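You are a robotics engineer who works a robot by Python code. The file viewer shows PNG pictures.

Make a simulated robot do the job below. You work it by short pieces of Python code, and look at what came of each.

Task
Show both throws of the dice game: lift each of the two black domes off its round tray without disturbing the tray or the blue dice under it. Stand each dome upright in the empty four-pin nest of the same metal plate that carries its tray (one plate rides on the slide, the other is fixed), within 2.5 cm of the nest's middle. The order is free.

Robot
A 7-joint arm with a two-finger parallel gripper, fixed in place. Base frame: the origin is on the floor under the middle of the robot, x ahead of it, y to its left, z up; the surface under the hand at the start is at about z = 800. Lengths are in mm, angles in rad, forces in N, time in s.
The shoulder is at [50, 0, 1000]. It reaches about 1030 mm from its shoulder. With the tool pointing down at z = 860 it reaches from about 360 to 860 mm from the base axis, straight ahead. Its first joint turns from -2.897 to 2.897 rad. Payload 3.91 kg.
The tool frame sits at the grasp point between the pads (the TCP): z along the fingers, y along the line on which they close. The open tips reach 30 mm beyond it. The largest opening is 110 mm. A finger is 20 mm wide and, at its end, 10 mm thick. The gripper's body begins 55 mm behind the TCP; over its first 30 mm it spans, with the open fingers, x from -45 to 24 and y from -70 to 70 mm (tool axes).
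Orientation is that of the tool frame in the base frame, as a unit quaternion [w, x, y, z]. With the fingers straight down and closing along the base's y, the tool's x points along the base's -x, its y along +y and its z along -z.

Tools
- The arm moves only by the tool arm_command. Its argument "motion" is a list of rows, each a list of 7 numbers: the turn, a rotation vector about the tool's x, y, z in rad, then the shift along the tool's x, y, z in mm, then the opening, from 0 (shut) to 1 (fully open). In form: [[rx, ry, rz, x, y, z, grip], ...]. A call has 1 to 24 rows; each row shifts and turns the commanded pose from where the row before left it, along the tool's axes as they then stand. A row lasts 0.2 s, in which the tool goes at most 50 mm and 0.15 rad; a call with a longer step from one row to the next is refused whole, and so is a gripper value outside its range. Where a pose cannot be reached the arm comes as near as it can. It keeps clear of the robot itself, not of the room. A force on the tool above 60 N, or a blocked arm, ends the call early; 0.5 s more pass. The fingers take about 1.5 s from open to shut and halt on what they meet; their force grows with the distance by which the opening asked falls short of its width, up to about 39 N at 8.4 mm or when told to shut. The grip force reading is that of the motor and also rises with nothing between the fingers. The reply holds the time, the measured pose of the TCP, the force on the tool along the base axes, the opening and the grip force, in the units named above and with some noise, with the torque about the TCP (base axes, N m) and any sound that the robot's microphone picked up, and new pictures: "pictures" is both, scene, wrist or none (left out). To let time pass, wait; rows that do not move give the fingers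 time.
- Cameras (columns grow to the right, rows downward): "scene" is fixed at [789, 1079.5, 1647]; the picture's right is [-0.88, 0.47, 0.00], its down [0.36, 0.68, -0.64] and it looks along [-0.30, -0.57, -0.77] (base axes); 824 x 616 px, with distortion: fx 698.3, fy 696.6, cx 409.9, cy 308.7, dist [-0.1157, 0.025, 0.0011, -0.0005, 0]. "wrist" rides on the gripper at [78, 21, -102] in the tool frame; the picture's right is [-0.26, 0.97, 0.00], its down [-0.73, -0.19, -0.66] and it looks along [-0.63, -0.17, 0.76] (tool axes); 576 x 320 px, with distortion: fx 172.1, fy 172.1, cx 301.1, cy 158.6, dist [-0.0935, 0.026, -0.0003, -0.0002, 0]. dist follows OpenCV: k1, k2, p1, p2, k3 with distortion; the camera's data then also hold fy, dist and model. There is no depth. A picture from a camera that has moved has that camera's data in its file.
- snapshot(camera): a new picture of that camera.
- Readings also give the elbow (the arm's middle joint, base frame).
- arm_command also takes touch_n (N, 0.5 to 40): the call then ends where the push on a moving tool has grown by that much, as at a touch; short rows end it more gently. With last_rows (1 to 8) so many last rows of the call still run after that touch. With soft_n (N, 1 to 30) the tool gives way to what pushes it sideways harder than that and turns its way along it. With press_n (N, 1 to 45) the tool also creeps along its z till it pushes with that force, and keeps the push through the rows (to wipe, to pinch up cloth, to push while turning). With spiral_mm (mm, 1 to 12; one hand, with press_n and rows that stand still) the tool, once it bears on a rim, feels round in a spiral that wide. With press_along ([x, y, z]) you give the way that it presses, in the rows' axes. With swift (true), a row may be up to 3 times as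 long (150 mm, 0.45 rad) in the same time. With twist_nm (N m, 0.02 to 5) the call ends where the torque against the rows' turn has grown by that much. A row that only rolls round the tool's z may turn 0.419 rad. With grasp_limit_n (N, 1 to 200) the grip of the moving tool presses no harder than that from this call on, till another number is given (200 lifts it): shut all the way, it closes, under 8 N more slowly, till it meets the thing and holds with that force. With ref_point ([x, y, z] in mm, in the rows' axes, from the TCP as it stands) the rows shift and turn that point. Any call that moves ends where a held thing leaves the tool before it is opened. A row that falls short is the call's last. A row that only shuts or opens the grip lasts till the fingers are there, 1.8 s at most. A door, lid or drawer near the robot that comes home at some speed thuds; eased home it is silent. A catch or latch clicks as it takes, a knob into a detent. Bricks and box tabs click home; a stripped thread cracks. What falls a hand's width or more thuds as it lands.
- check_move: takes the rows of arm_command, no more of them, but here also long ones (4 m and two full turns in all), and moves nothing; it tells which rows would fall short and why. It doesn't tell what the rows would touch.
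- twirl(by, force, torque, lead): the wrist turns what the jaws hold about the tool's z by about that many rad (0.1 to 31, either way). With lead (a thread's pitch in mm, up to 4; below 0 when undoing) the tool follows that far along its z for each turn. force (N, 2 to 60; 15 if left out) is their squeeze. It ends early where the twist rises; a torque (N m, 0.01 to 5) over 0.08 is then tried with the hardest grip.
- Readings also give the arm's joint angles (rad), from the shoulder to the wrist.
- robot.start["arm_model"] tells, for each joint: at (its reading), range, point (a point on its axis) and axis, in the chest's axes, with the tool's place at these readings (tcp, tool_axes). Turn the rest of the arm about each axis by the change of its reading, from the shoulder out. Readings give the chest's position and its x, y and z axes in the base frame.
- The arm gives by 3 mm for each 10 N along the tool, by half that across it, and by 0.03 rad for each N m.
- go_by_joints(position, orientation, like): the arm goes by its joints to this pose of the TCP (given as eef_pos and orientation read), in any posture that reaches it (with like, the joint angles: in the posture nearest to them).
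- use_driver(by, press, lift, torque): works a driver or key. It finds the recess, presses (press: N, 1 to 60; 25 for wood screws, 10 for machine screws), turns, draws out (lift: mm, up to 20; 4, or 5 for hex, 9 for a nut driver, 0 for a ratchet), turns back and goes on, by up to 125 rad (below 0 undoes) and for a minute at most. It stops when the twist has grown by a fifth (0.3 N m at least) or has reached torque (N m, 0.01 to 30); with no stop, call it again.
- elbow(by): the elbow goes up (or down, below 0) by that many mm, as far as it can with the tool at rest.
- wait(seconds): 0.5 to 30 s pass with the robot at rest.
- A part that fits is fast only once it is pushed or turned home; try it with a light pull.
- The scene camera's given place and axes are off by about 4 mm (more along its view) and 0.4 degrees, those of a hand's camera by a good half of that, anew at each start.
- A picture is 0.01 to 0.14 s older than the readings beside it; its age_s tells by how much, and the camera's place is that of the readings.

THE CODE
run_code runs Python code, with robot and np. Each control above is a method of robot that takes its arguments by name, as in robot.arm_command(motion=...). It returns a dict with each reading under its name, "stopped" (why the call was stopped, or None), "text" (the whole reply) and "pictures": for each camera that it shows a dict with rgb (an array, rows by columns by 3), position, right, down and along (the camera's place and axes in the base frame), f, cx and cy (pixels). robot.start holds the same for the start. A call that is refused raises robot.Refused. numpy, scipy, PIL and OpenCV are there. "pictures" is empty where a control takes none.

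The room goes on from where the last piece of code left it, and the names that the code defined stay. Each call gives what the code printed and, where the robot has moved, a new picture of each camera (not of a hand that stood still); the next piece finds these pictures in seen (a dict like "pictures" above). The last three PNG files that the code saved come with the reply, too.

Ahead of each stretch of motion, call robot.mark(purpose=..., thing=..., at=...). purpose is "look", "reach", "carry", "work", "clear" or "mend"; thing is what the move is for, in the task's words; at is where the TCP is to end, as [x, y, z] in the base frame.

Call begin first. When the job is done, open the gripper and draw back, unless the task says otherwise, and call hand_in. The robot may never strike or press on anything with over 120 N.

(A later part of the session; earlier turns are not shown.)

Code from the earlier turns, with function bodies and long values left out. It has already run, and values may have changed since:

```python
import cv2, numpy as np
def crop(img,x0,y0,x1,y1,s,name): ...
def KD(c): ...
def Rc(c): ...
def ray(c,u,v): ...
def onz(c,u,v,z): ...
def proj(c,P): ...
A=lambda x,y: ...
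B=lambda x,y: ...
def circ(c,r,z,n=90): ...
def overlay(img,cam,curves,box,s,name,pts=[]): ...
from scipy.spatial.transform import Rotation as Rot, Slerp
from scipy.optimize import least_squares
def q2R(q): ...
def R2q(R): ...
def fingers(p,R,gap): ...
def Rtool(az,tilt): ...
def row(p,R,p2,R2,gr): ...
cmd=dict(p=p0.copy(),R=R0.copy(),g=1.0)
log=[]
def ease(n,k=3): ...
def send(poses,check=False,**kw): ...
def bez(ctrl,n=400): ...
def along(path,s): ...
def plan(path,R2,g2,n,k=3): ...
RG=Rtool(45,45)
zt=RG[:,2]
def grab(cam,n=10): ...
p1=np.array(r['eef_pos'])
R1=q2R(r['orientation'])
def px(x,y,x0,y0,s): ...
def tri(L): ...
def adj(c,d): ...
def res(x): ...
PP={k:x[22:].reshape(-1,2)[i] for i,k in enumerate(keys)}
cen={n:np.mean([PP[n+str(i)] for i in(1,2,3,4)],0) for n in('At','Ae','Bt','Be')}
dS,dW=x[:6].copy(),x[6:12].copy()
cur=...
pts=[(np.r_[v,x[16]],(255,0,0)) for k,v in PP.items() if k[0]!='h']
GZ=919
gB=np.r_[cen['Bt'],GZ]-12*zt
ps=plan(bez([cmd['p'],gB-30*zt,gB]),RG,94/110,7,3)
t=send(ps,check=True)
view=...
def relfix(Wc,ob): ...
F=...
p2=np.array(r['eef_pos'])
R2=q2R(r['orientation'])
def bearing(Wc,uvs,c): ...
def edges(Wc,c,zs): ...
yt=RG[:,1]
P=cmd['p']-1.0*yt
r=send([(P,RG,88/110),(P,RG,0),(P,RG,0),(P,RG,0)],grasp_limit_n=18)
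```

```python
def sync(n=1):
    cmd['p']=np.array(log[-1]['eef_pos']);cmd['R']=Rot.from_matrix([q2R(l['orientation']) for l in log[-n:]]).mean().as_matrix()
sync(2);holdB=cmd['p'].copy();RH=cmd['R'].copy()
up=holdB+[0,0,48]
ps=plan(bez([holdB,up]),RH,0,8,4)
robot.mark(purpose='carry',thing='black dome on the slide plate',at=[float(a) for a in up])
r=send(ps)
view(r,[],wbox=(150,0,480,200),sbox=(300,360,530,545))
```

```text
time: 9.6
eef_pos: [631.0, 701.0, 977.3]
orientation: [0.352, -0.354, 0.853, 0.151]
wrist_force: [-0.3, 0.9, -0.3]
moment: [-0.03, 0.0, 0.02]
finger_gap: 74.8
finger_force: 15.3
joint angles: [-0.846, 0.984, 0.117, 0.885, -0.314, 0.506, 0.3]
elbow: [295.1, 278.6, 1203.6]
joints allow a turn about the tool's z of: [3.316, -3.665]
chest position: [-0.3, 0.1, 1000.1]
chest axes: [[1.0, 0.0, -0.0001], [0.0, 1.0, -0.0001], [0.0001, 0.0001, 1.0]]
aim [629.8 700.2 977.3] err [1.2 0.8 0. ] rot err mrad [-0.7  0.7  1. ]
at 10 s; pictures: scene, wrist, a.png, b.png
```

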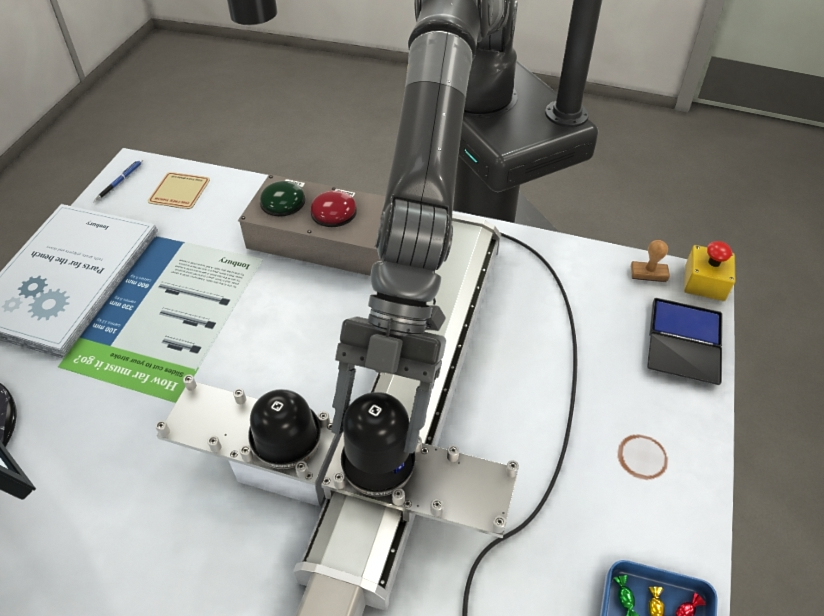

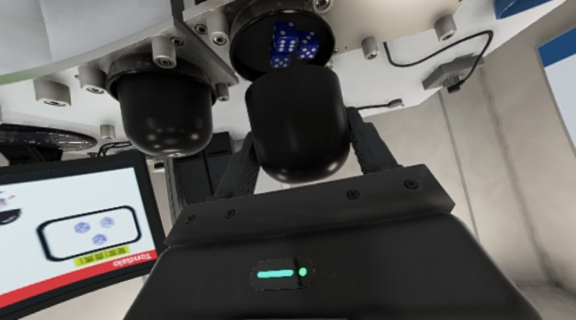

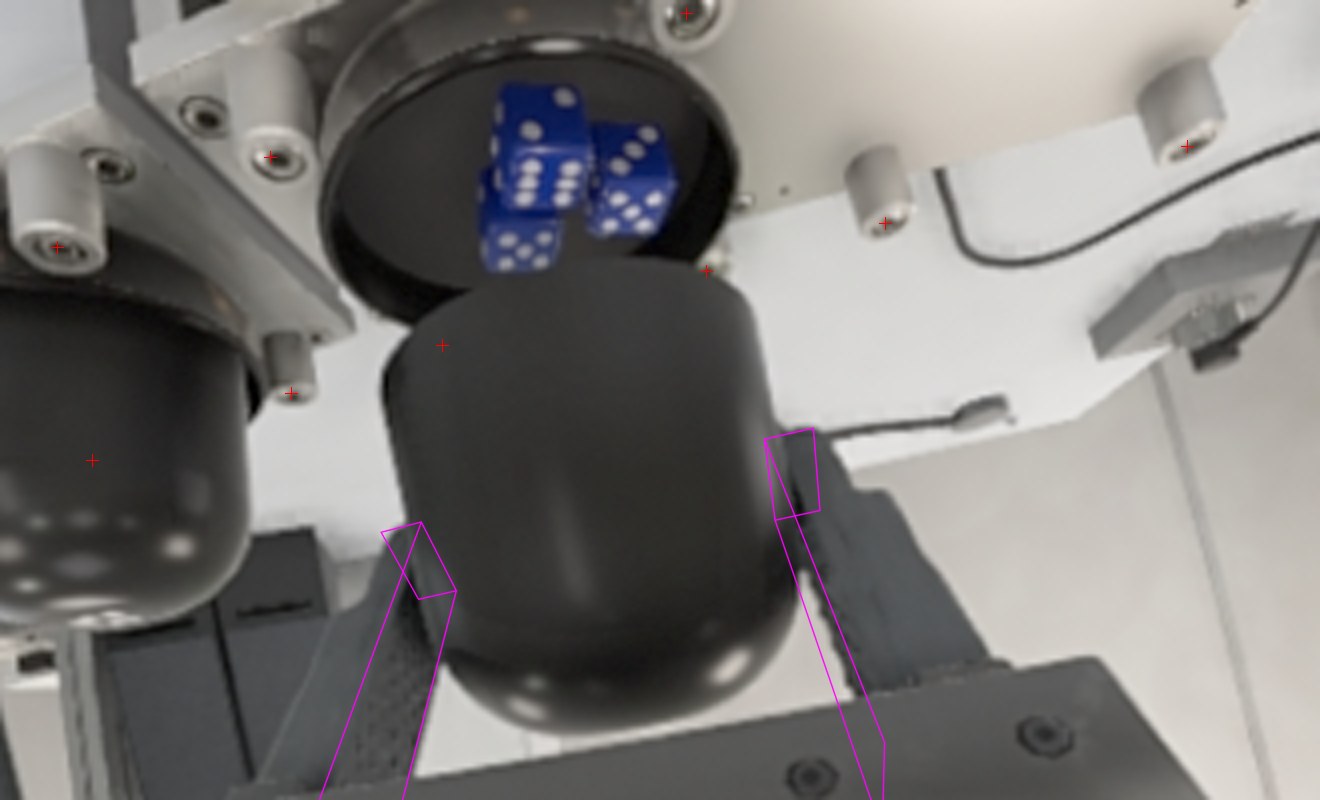

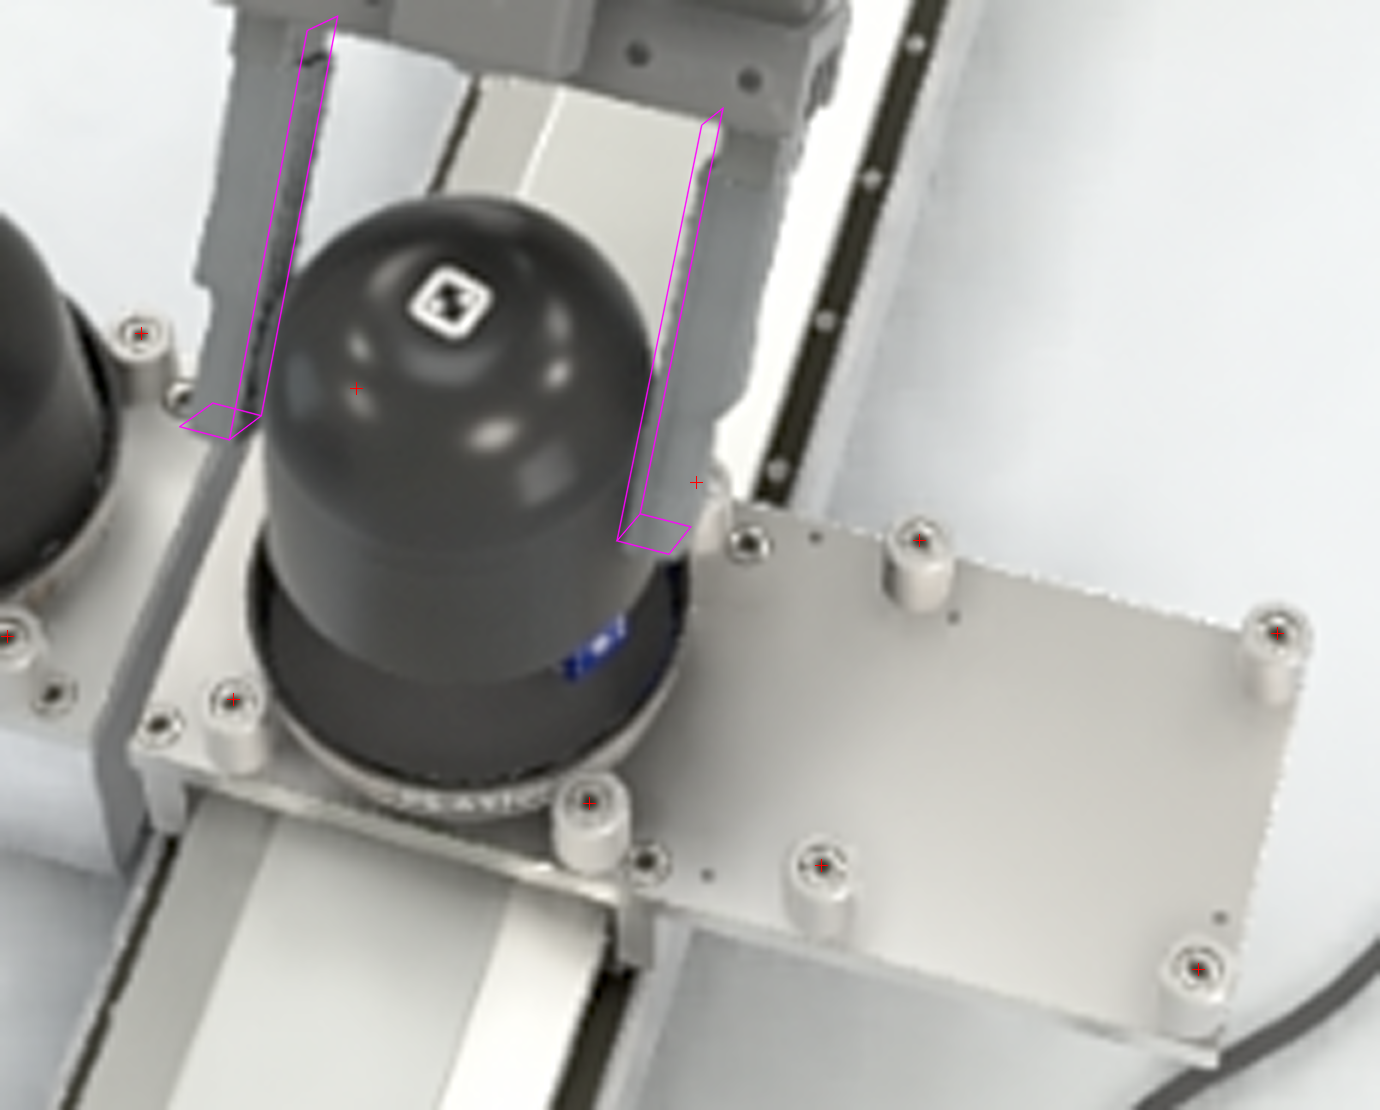

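```python
cH=cen['Bt']+np.array(r['eef_pos'])[:2]-holdB[:2]
ex=[(circ(cH,39,z),c) for z,c in((925,(255,0,0)),(930,(0,255,0)),(935,(0,255,255)))]+[(circ(cH,12,1000),(255,255,0))]
overlay(Wn['g'],Wn,ex,(220,0,380,200),6,'a.png');overlay(Sn['g'],Sn,ex,(325,380,435,505),8,'b.png')
WdiceB=Wn
```

```text
at 10 s; pictures: a.png, b.png
```

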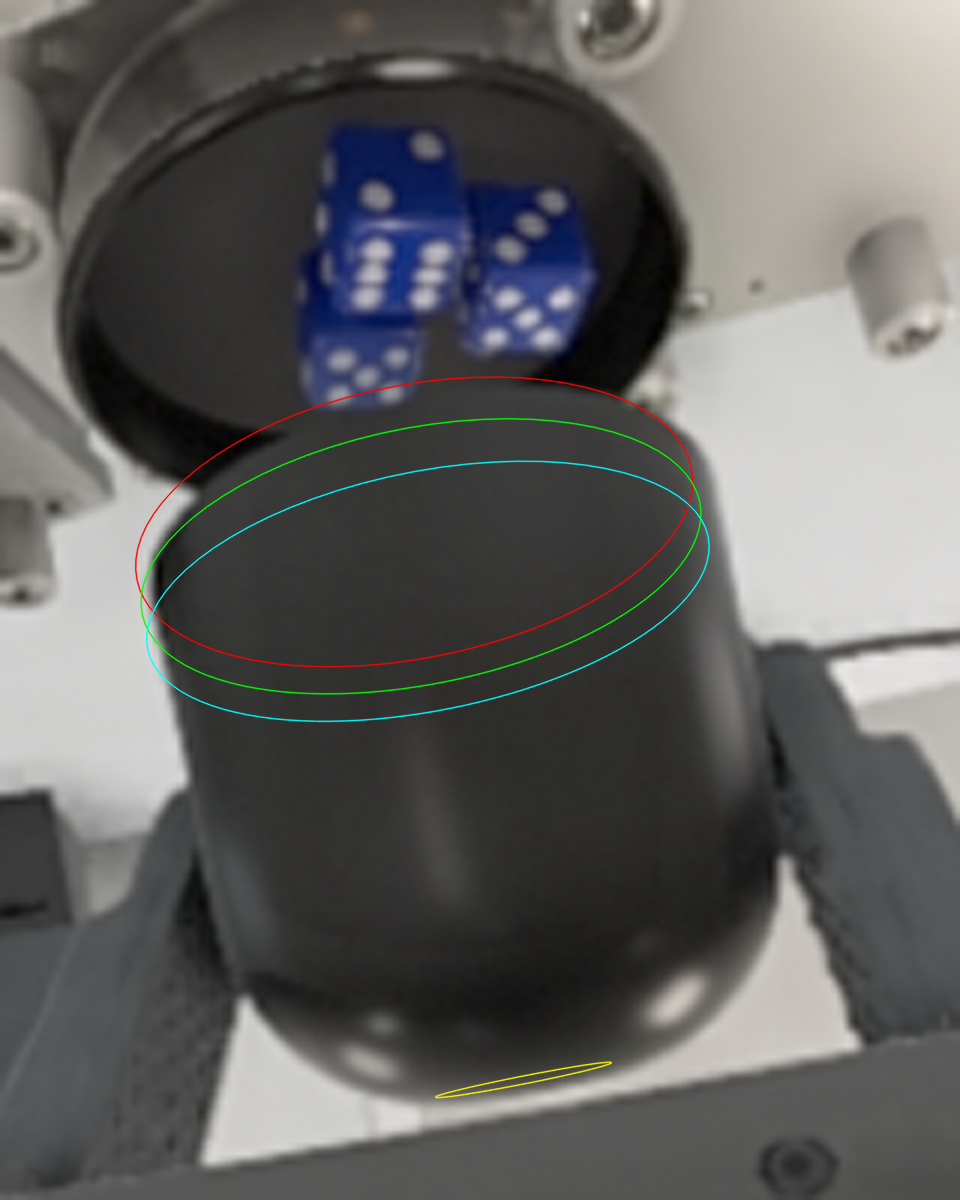

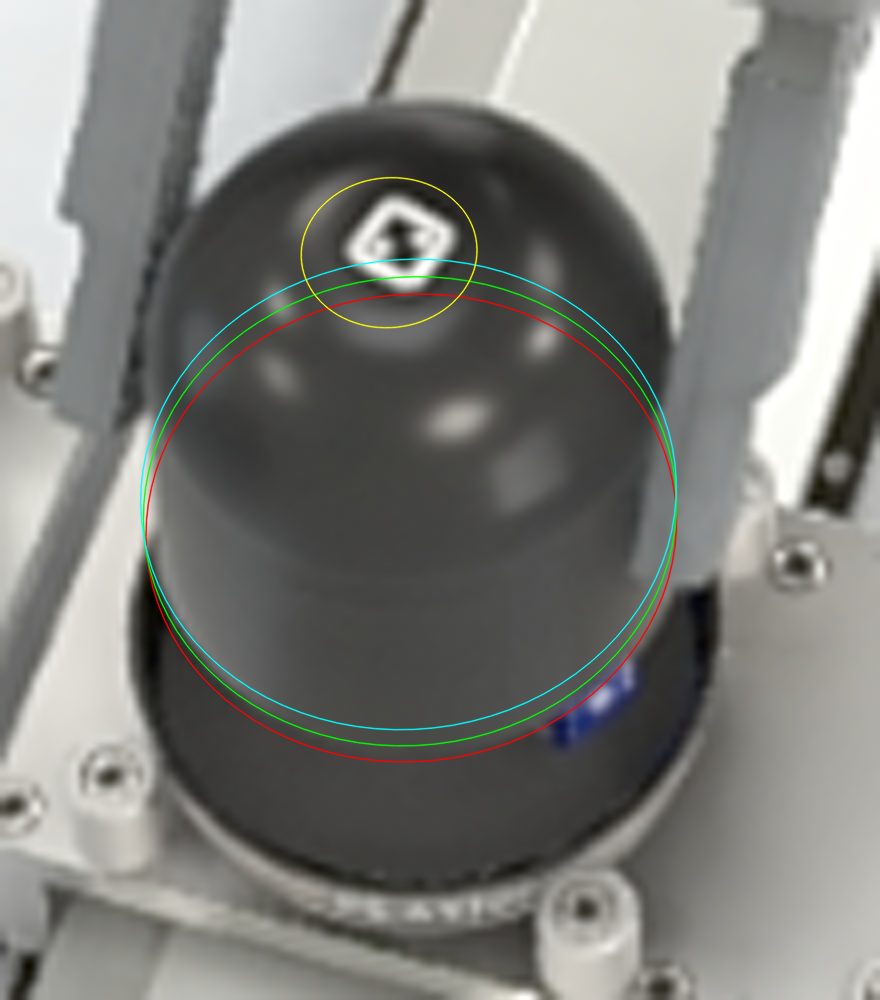

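```python
sync(3)
tB=np.array([*(cen['Be']-[5.8,8.0]),924.5])
h=cmd['p'][2]
path=bez([cmd['p'],[*tB[:2],h+3],[*tB[:2],h+3],[*tB[:2],h-5],[*tB[:2],tB[2]+8]])
ps=plan(path,cmd['R'],0,13,5)
for P,_,_ in ps: print(round(np.linalg.norm(P[:2]-tB[:2]),1),round(P[2]-51.3,1),end=' | ')
t=send(ps,check=True);print(t)
if 'every row' in t:
    robot.mark(purpose='carry',thing='black dome on the slide plate',at=[float(a) for a in tB])
    r=send(ps)
    view(r,[(circ(cen['Be'],39,r['eef_pos'][2]-51.3),(255,0,0)),(circ(cen['Be'],12,r['eef_pos'][2]+23),(255,255,0))],wbox=(150,0,480,200),sbox=(320,380,535,555))
```

```text
118.5 926.1 | 112.3 926.2 | 102.3 926.5 | 88.3 926.8 | 70.5 927.2 | 51.1 927.5 | 31.7 927.4 | 12.5 925.5 | 0.9 913.7 | 0.0 899.8 | 0.0 889.7 | 0.0 883.5 | 0.0 881.2 | max step 19.38340612536616 2.2512461099525675e-16
every row is in reach
time: 12.5
eef_pos: [544.6, 788.3, 931.3]
orientation: [0.352, -0.354, 0.853, 0.151]
wrist_force: [-0.2, -0.5, 1.0]
moment: [0.01, 0.03, 0.01]
finger_gap: 74.8
finger_force: 15.7
joint angles: [-1.049, 1.107, 0.0, 0.75, -0.353, 0.539, 0.497]
elbow: [249.5, 340.3, 1150.3]
joints allow a turn about the tool's z of: [2.967, -3.665]
chest position: [-0.3, 0.2, 1000.1]
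chest axes: [[1.0, 0.0, -0.0001], [0.0, 1.0, -0.0001], [0.0001, 0.0001, 1.0]]
aim [545.5 786.4 932.5] err [-0.9  1.9 -1.2] rot err mrad [-0.5  0.5  0.7]
at 13 s; pictures: scene, wrist, a.png, b.png
```

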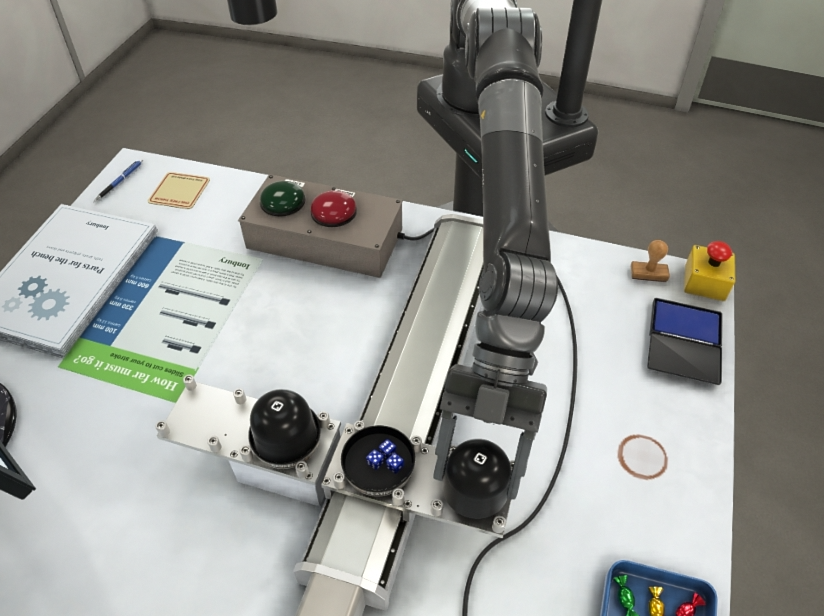

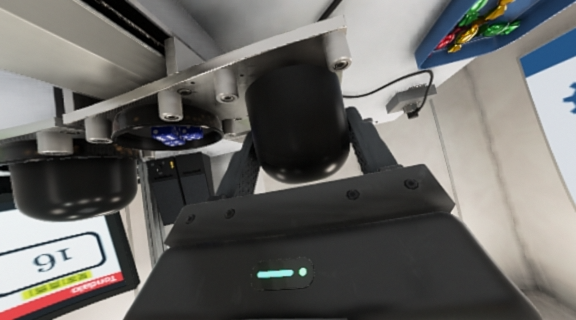

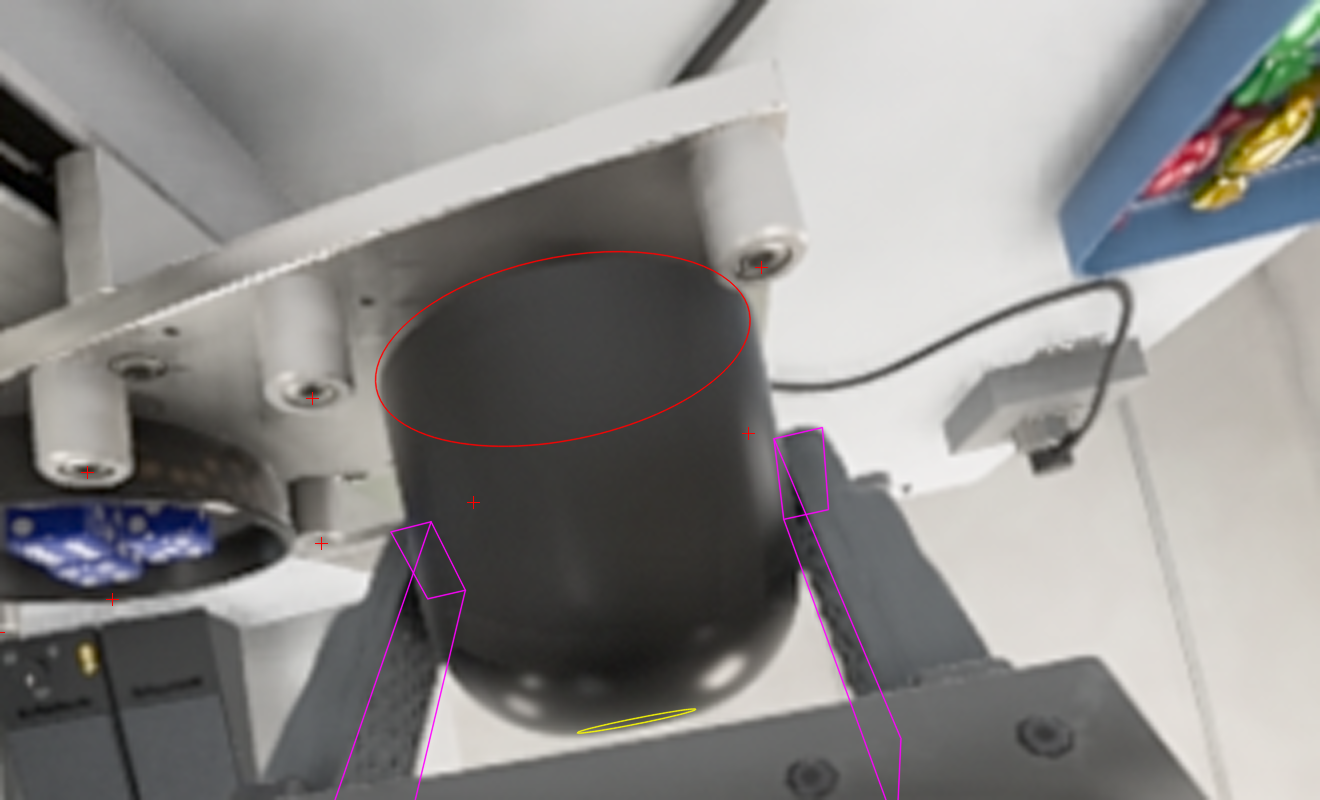

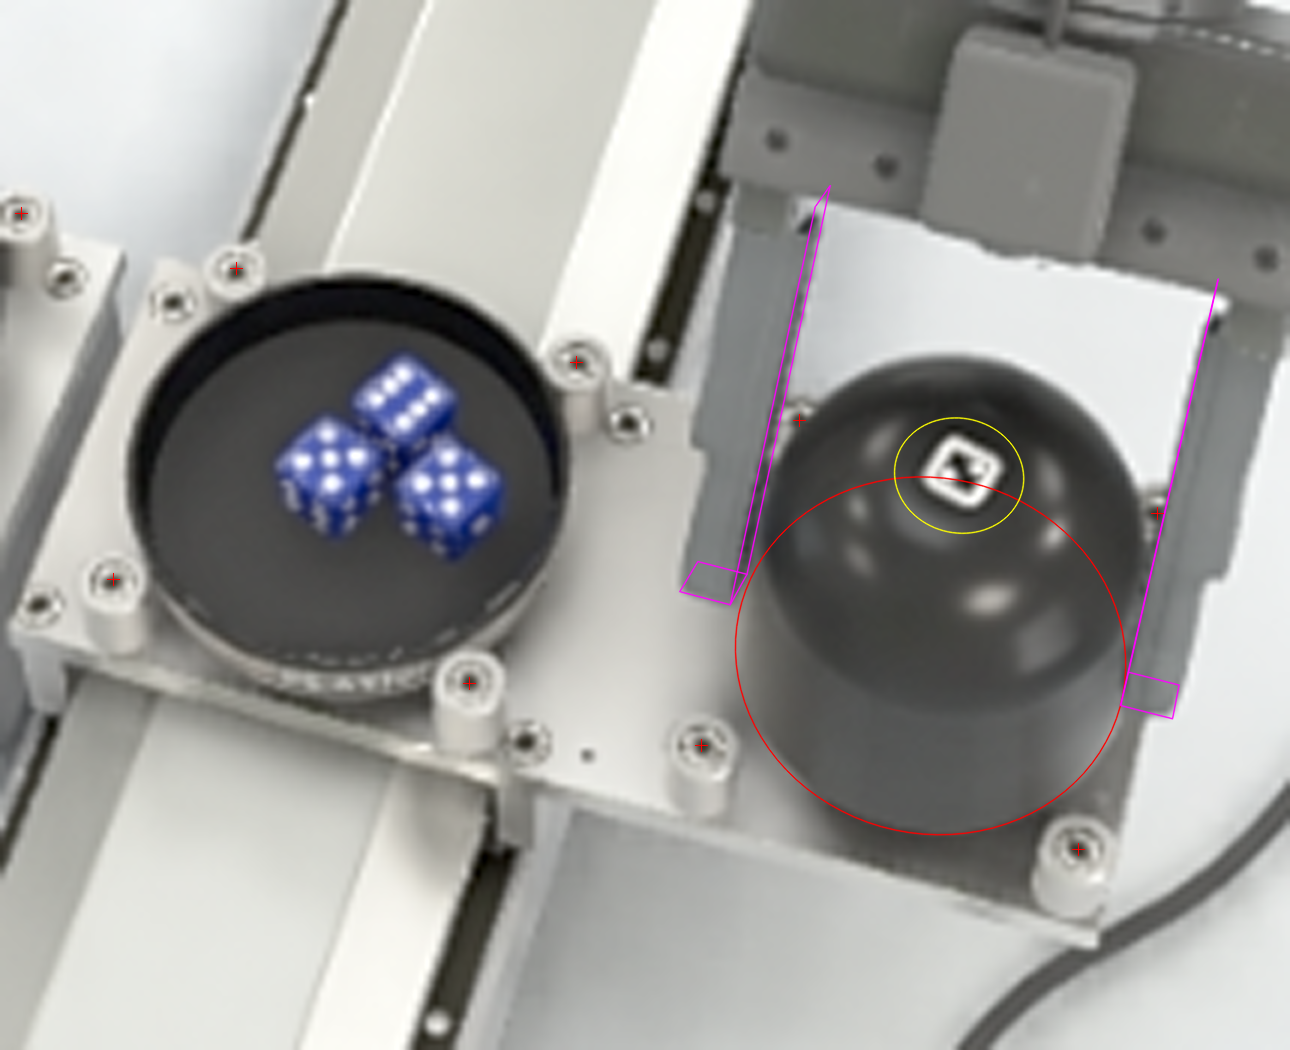

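```python
SdiceB=Sn
sync(3)
ps=[(cmd['p']-[0,0,d],cmd['R'],0) for d in(2,4,5.5,7,8.5,10,11)]
r=send(ps,touch_n=3)
```

```text
time: 14.5
eef_pos: [545.5, 785.9, 922.1]
orientation: [0.352, -0.354, 0.853, 0.151]
wrist_force: [-0.8, -0.3, 1.4]
moment: [-0.01, -0.04, 0.02]
finger_gap: 74.8
finger_force: 14.8
joint angles: [-1.051, 1.112, -0.007, 0.766, -0.354, 0.52, 0.506]
elbow: [244.8, 345.7, 1152.9]
joints allow a turn about the tool's z of: [2.967, -3.84]
chest position: [-0.4, 0.1, 1000.1]
chest axes: [[1.0, 0.0, 0.0], [0.0, 1.0, -0.0001], [0.0, 0.0001, 1.0]]
stopped in row 7: the force on the tool changed by as much as was asked; the commanded pose now lies on the row's line, as far along as the tool got
aim [544.6 788.3 920.3] err [ 0.9 -2.4  1.8] rot err mrad [ 0.  0. -0.]
at 15 s; pictures: scene, wrist
```

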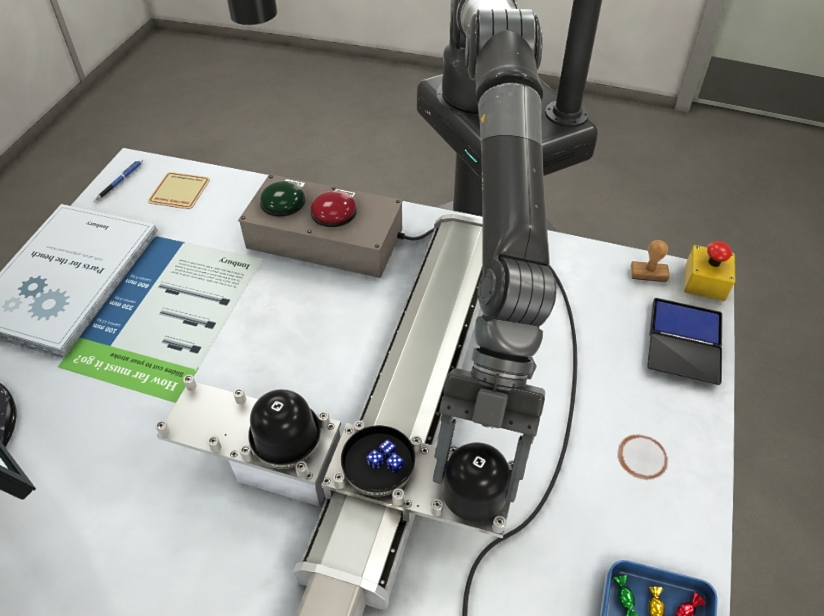

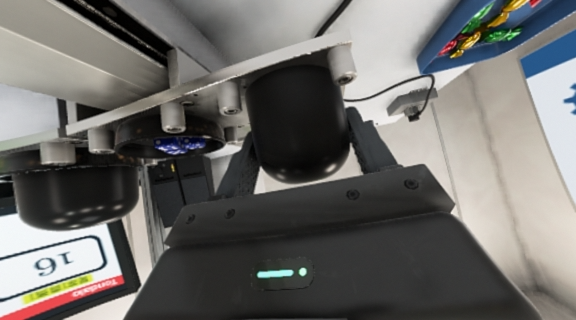

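```python
sync(3)
P=cmd['p'].copy();back=P-80*zt
robot.mark(purpose='clear',thing='black dome on the slide plate',at=[float(a) for a in back])
r=send([(P,cmd['R'],102/110)])
assert r['finger_gap']>92
r=send(plan(bez([P,back]),cmd['R'],102/110,5,2.5))
gA=np.r_[cen['At'],GZ]-12*zt
path=np.vstack([bez([back,back-25*zt-40*yt,gA-125*zt+10*yt,gA-125*zt,gA-60*zt]),bez([gA-59.9*zt,gA])])
ps=plan(path,RG,102/110,17,4)
ps=[(a,b,c if i<len(ps)-3 else 94/110) for i,(a,b,c) in enumerate(ps)]
for a,_,_ in ps: print(RG.T@(a-gA),end=' ')
print(send(ps,check=True))
```

```text
time: 15.5
eef_pos: [545.5, 786.1, 922.1]
orientation: [0.352, -0.354, 0.853, 0.151]
wrist_force: [0.1, -0.2, 0.6]
mean force: [-0.03, 0.07, 0.29]
moment: [0.02, -0.06, 0.05]
finger_gap: 101.9
finger_force: 0.2
joint angles: [-1.051, 1.112, -0.005, 0.764, -0.354, 0.52, 0.506]
elbow: [246.6, 337.7, 1153.4]
joints allow a turn about the tool's z of: [2.967, -3.84]
chest position: [-0.4, 0.1, 1000.1]
chest axes: [[1.0, 0.0, -0.0001], [0.0, 1.0, -0.0001], [0.0001, 0.0001, 1.0]]
aim [545.5 785.9 922.1] err [0.  0.2 0. ] rot err mrad [ 0.  0. -0.]
time: 17.0
eef_pos: [504.2, 747.3, 978.5]
orientation: [0.354, -0.353, 0.853, 0.151]
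wrist_force: [-0.6, 0.3, 0.2]
moment: [-0.01, 0.02, -0.01]
finger_gap: 101.9
finger_force: 0.1
joint angles: [-1.098, 0.878, -0.056, 1.082, -0.37, 0.443, 0.569]
elbow: [211.5, 311.1, 1236.4]
joints allow a turn about the tool's z of: [3.142, -4.014]
chest position: [-0.4, 0.1, 1000.1]
chest axes: [[1.0, 0.0, 0.0], [0.0, 1.0, -0.0001], [0.0, 0.0001, 1.0]]
aim [505.5 745.9 978.7] err [-1.3  1.4 -0.2] rot err mrad [ 2.1 -3.1 -2.3]
[  5.  239.8 -79.3] [  4.9 230.2 -83.5] [  4.7 214.1 -88.7] [  4.3 191.5 -94.5] [  3.7 166.  -99.9] [   3.2  140.4 -104.4] [   2.6  114.7 -108.2] [   2.    88.8 -111. ] [   1.4   62.8 -112.5] [   0.8   36.9 -111.4] [   0.3   12.5 -103.1] [  0.    1.  -80.6] [  0.   -0.  -54.6] [  0.   -0.  -31.2] [  0.   -0.  -14.3] [-0.  -0.  -3.9] [0. 0. 0.] max step 26.019139468870815 0.0007364053334238603
every row is in reach
at 17 s; pictures: scene, wrist
```

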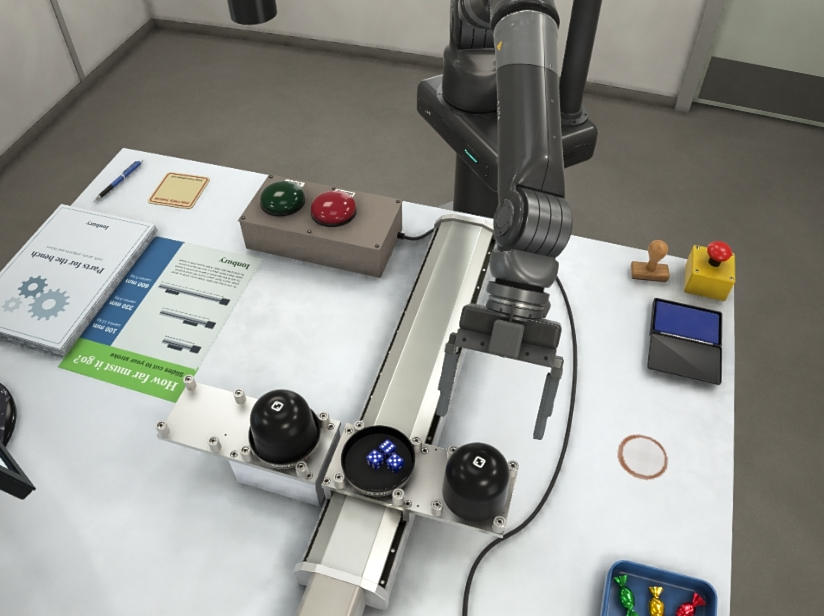

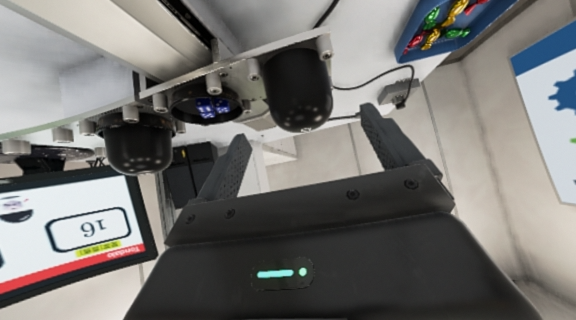

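```python
robot.mark(purpose='reach',thing='black dome on the fixed plate',at=[float(a) for a in gA])
r=send(ps)
view(r,cur[:5],wbox=(150,0,480,200),sbox=(200,340,390,500))
print(q2R(r['orientation']).T@(np.r_[cen['At'],GZ]-r['eef_pos']))
edges(Wn,cen['At'],range(900,945,4))
```

```text
time: 20.9
eef_pos: [715.8, 615.7, 930.1]
orientation: [0.354, -0.351, 0.855, 0.144]
wrist_force: [-0.1, -1.1, -0.8]
moment: [0.0, -0.01, 0.0]
finger_gap: 93.9
finger_force: 0.0
joint angles: [-0.639, 1.021, 0.223, 0.948, -0.302, 0.408, 0.126]
elbow: [349.0, 233.9, 1187.4]
joints allow a turn about the tool's z of: [3.491, -3.491]
chest position: [-0.3, 0.1, 1000.1]
chest axes: [[1.0, 0.0, -0.0001], [0.0, 1.0, -0.0001], [0.0001, 0.0001, 1.0]]
aim [718.6 615.2 927.5] err [-2.8  0.5  2.6] rot err mrad [-2.5 -0.7 -7.2]
[ 0.7 -2.3 15. ]
900 [39.  40.6] off 0.8 R 39.8
904 [37.2 39.2] off 1.0 R 38.2
908 [36.8 39.1] off 1.15 R 38.0
912 [35.9 38.8] off 1.45 R 37.4
916 [43.9 38.7] off -2.6 R 41.3
920 [45.9 38.7] off -3.6 R 42.3
924 [45.3 38.4] off -3.45 R 41.9
928 [37.7 37.9] off 0.1 R 37.8
932 [34.6 37. ] off 1.2 R 35.8
936 [43.9 35.6] off -4.15 R 39.8
940 [26.9 33.1] off 3.1 R 30.0
944 [20. 30.] off 5.0 R 25.0
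at 21 s; pictures: scene, wrist, a.png, b.png
```

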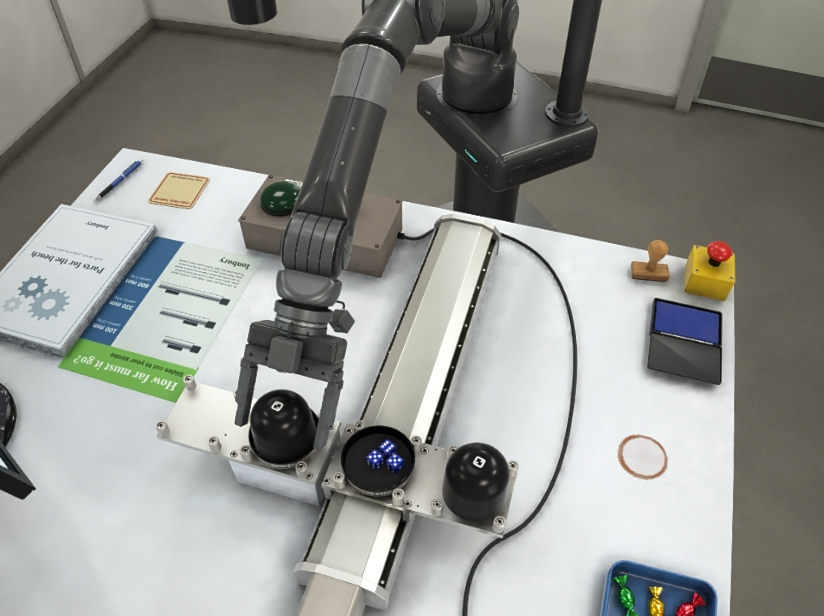

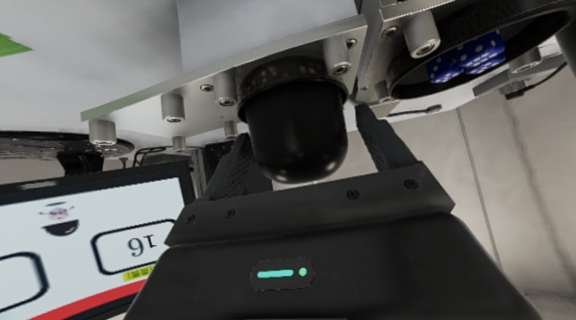

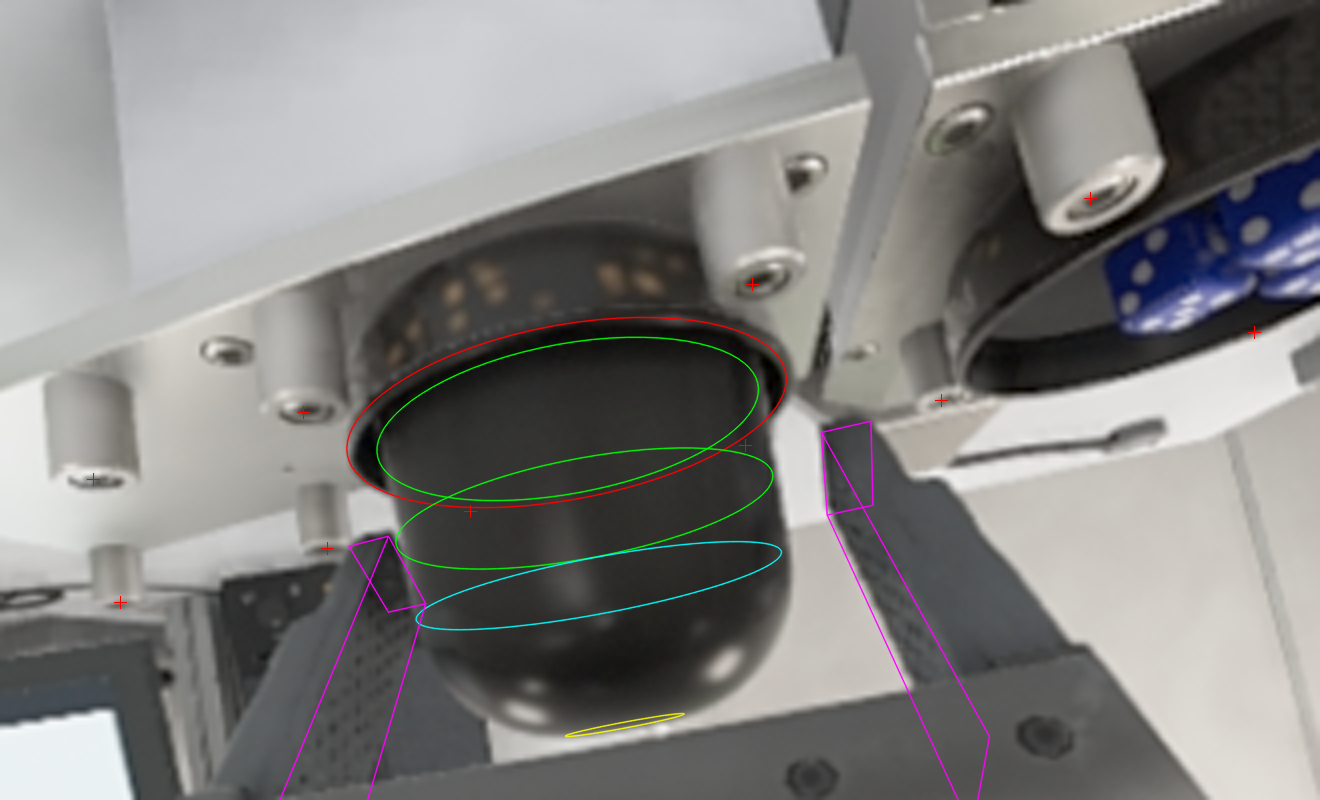

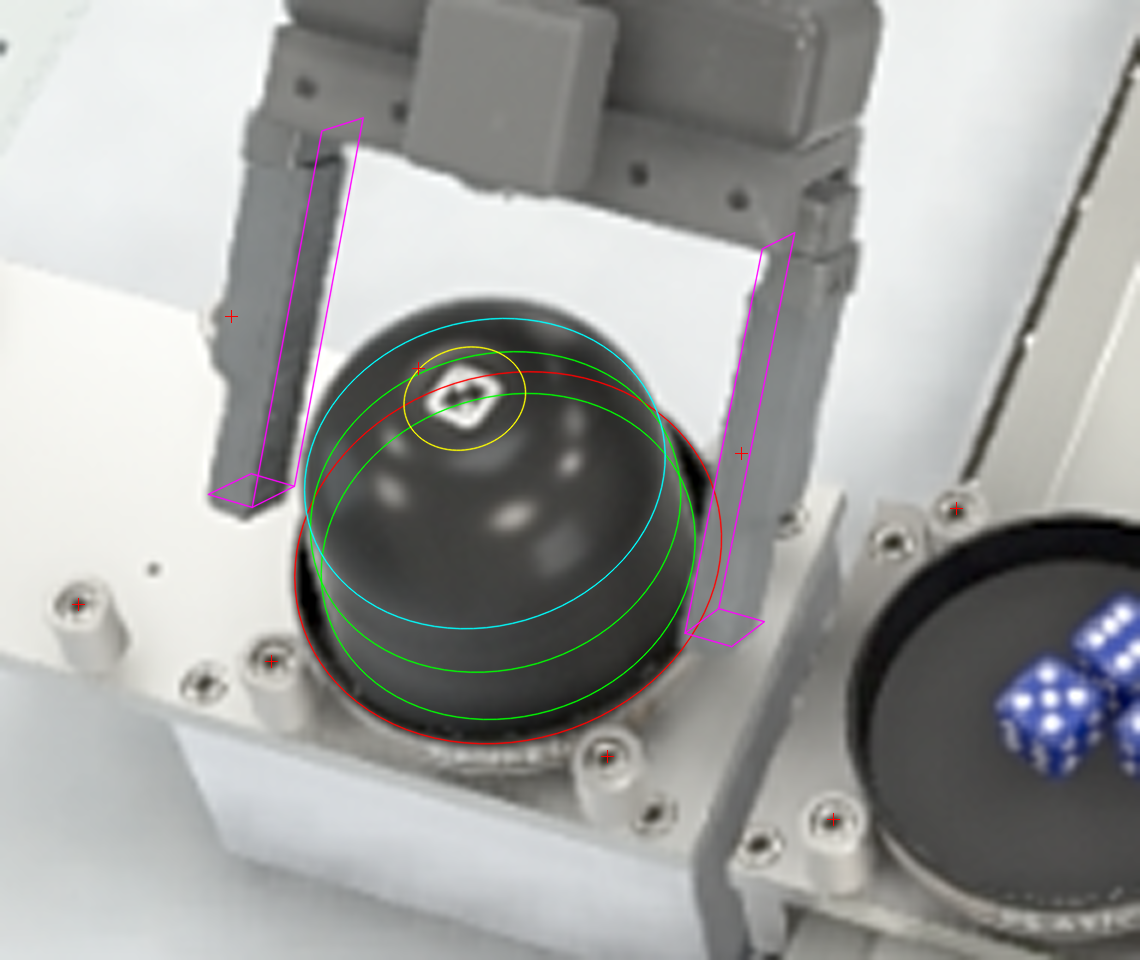

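```python
sync(1)
P=cmd['p']-1.7*yt;Rk=cmd['R']
r=send([(P,Rk,88/110),(P,Rk,0),(P,Rk,0)],grasp_limit_n=18)
if 72<r['finger_gap']<78 and r['finger_force']>10 and np.linalg.norm(r['wrist_force'])<3:
    sync(2);holdA=cmd['p'].copy()
    up=holdA+[0,0,48]
    robot.mark(purpose='carry',thing='black dome on the fixed plate',at=[float(a) for a in up])
    r=send(plan(bez([holdA,up]),cmd['R'],0,8,4))
cH=np.array(r['eef_pos'])[:2]+[6,7.5]
view(r,[(circ(cH,39,r['eef_pos'][2]-51.3),(255,0,0)),(circ(cH,12,r['eef_pos'][2]+23),(255,255,0))],wbox=(150,0,480,200),sbox=(150,330,370,500))
```

```text
time: 22.6
eef_pos: [717.6, 613.7, 927.8]
orientation: [0.354, -0.353, 0.854, 0.145]
wrist_force: [-0.3, 0.1, -0.7]
mean force: [0.08, 0.05, 0.43]
moment: [0.0, -0.05, -0.03]
finger_gap: 74.1
finger_force: 15.5
joint angles: [-0.635, 1.025, 0.225, 0.946, -0.302, 0.408, 0.122]
elbow: [348.6, 231.6, 1184.7]
joints allow a turn about the tool's z of: [3.491, -3.491]
chest position: [-0.3, 0.1, 1000.1]
chest axes: [[1.0, 0.0, -0.0001], [0.0, 1.0, -0.0001], [0.0001, 0.0001, 1.0]]
aim [717.  614.5 930.1] err [ 0.6 -0.8 -2.3] rot err mrad [ 0.6 -0.6  4.8]
time: 24.5
eef_pos: [716.8, 614.7, 976.3]
orientation: [0.353, -0.353, 0.854, 0.145]
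wrist_force: [0.1, -0.2, -1.6]
moment: [0.02, 0.0, -0.01]
finger_gap: 74.1
finger_force: 15.0
joint angles: [-0.632, 0.983, 0.244, 0.906, -0.29, 0.492, 0.103]
elbow: [343.0, 228.9, 1200.4]
joints allow a turn about the tool's z of: [3.491, -3.491]
chest position: [-0.3, 0.1, 1000.1]
chest axes: [[1.0, 0.0, -0.0001], [0.0, 1.0, -0.0001], [0.0001, 0.0001, 1.0]]
aim [717.6 613.7 975.8] err [-0.8  1.   0.5] rot err mrad [-0.4  1.4  2.7]
at 25 s; pictures: scene, wrist, a.png, b.png
```

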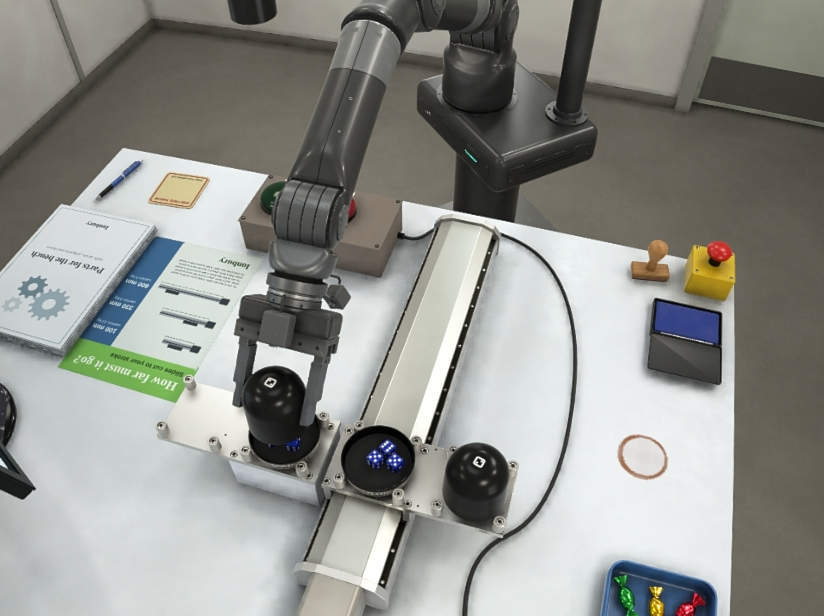

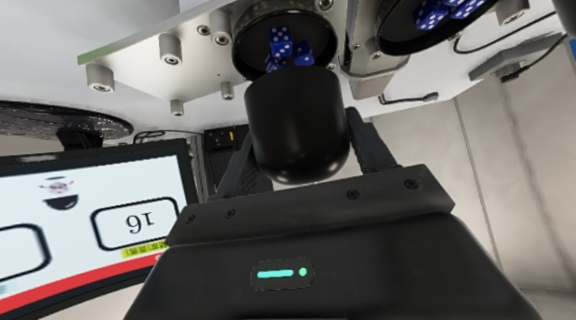

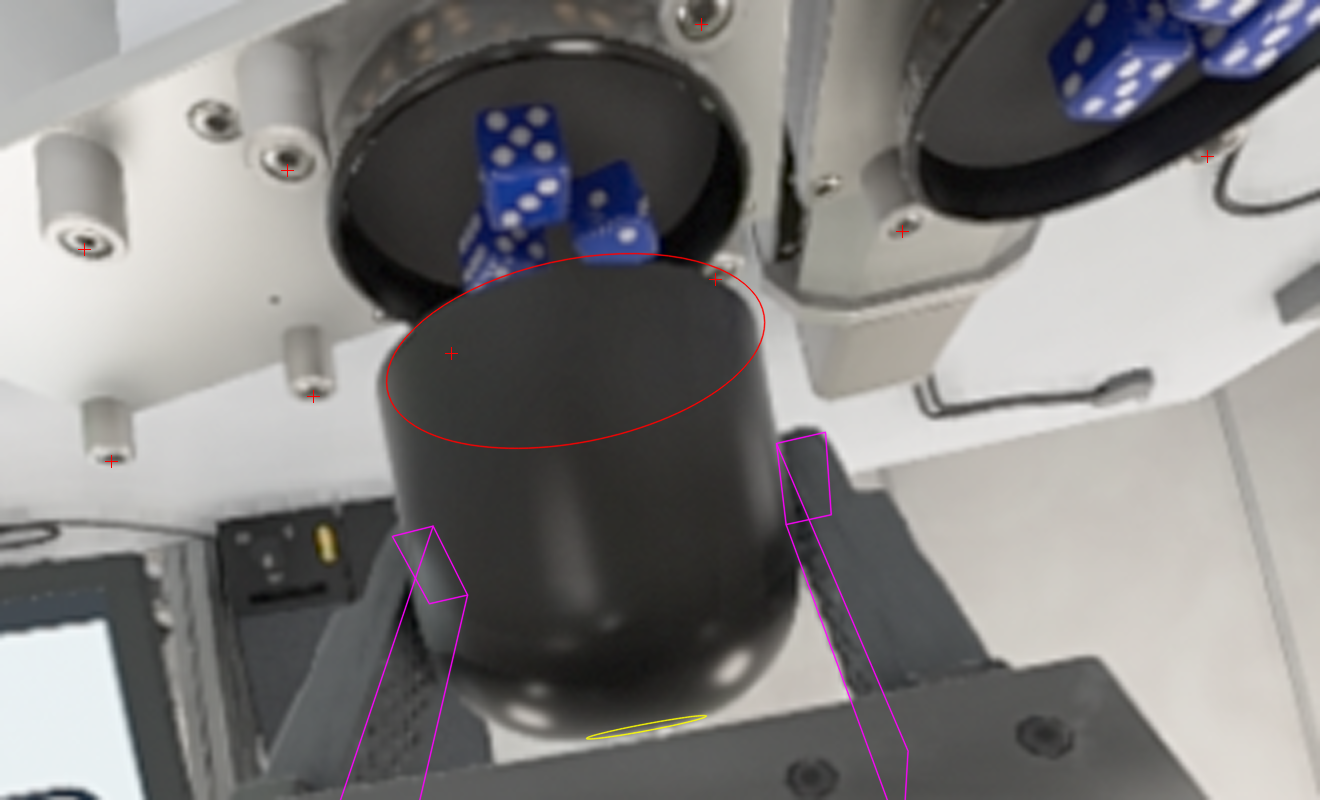

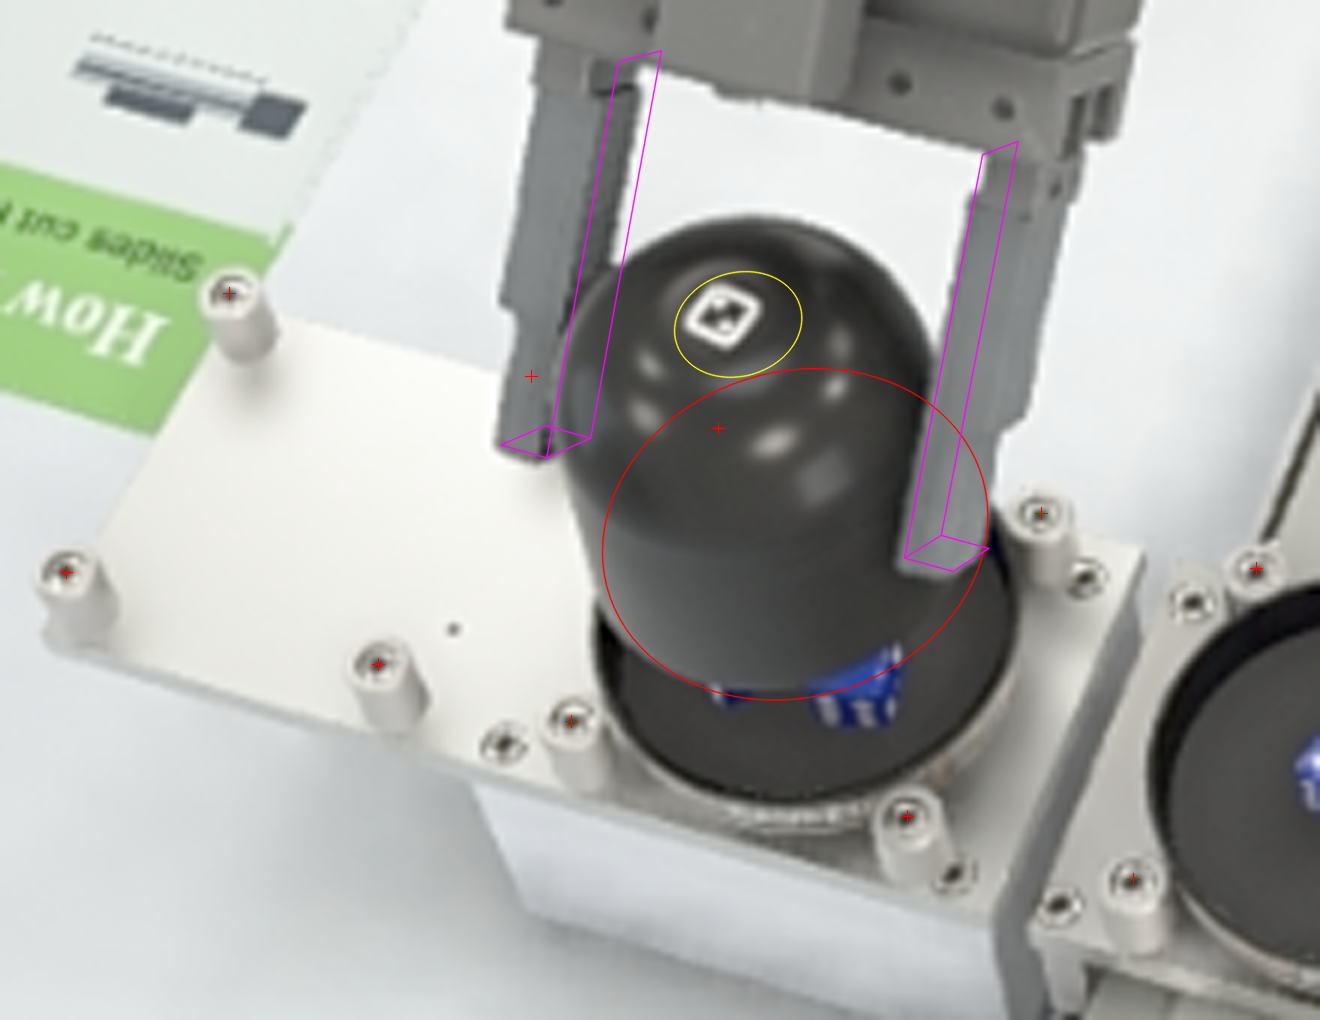

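```python
sync(2)
h=cmd['p'][2]
tA=np.r_[cmd['p'][:2]+cen['Ae']-[724.9,620.5],h-54.5]
path=bez([cmd['p'],[*tA[:2],h+3],[*tA[:2],h+3],[*tA[:2],h-5],[*tA[:2],tA[2]+7]])
ps=plan(path,cmd['R'],0,13,5)
t=send(ps,check=True);print(t)
if 'every row' in t:
    robot.mark(purpose='carry',thing='black dome on the fixed plate',at=[float(a) for a in tA])
    r=send(ps)
    if not r['stopped'] and np.linalg.norm(r['wrist_force'])<3:
        r=send([(cmd['p']-[0,0,d],cmd['R'],0) for d in(2,4,5.5,7,8,9,10,11)],touch_n=3)
    view(r,[(circ(cen['Ae'],39,873.2),(255,0,0)),(circ(cen['Ae'],12,946),(255,255,0))],wbox=(150,0,480,200),sbox=(120,320,340,490))
```

```text
max step 19.414247035460573 1.001918355170037e-16
every row is in reach
time: 27.4
eef_pos: [801.6, 529.7, 927.8]
orientation: [0.354, -0.353, 0.854, 0.145]
wrist_force: [0.2, 0.0, -0.8]
moment: [0.02, 0.0, 0.02]
finger_gap: 74.1
finger_force: 15.0
joint angles: [-0.442, 1.091, 0.363, 0.84, -0.248, 0.475, -0.124]
elbow: [396.6, 176.9, 1162.4]
joints allow a turn about the tool's z of: [3.665, -3.316]
chest position: [-0.3, 0.1, 1000.1]
chest axes: [[1.0, 0.0, -0.0001], [0.0, 1.0, -0.0001], [0.0001, 0.0001, 1.0]]
aim [801.  531.2 928.8] err [ 0.6 -1.5 -1. ] rot err mrad [ 0.4 -0.9 -0.1]
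time: 29.3
eef_pos: [802.1, 530.4, 922.2]
orientation: [0.354, -0.353, 0.854, 0.145]
wrist_force: [0.0, -0.8, 0.7]
moment: [0.01, 0.01, -0.03]
finger_gap: 74.1
finger_force: 15.2
joint angles: [-0.442, 1.094, 0.36, 0.848, -0.248, 0.463, -0.122]
elbow: [396.0, 180.3, 1156.7]
joints allow a turn about the tool's z of: [3.665, -3.316]
chest position: [-0.4, 0.1, 1000.1]
chest axes: [[1.0, 0.0, 0.0], [0.0, 1.0, -0.0001], [0.0, 0.0001, 1.0]]
stopped in row 7: the force on the tool changed by as much as was asked; the commanded pose now lies on the row's line, as far along as the tool got
aim [801.  531.2 917.8] err [ 1.1 -0.8  4.4] rot err mrad [ 0.4 -0.9 -0.1]
at 29 s; pictures: scene, wrist, a.png, b.png
```

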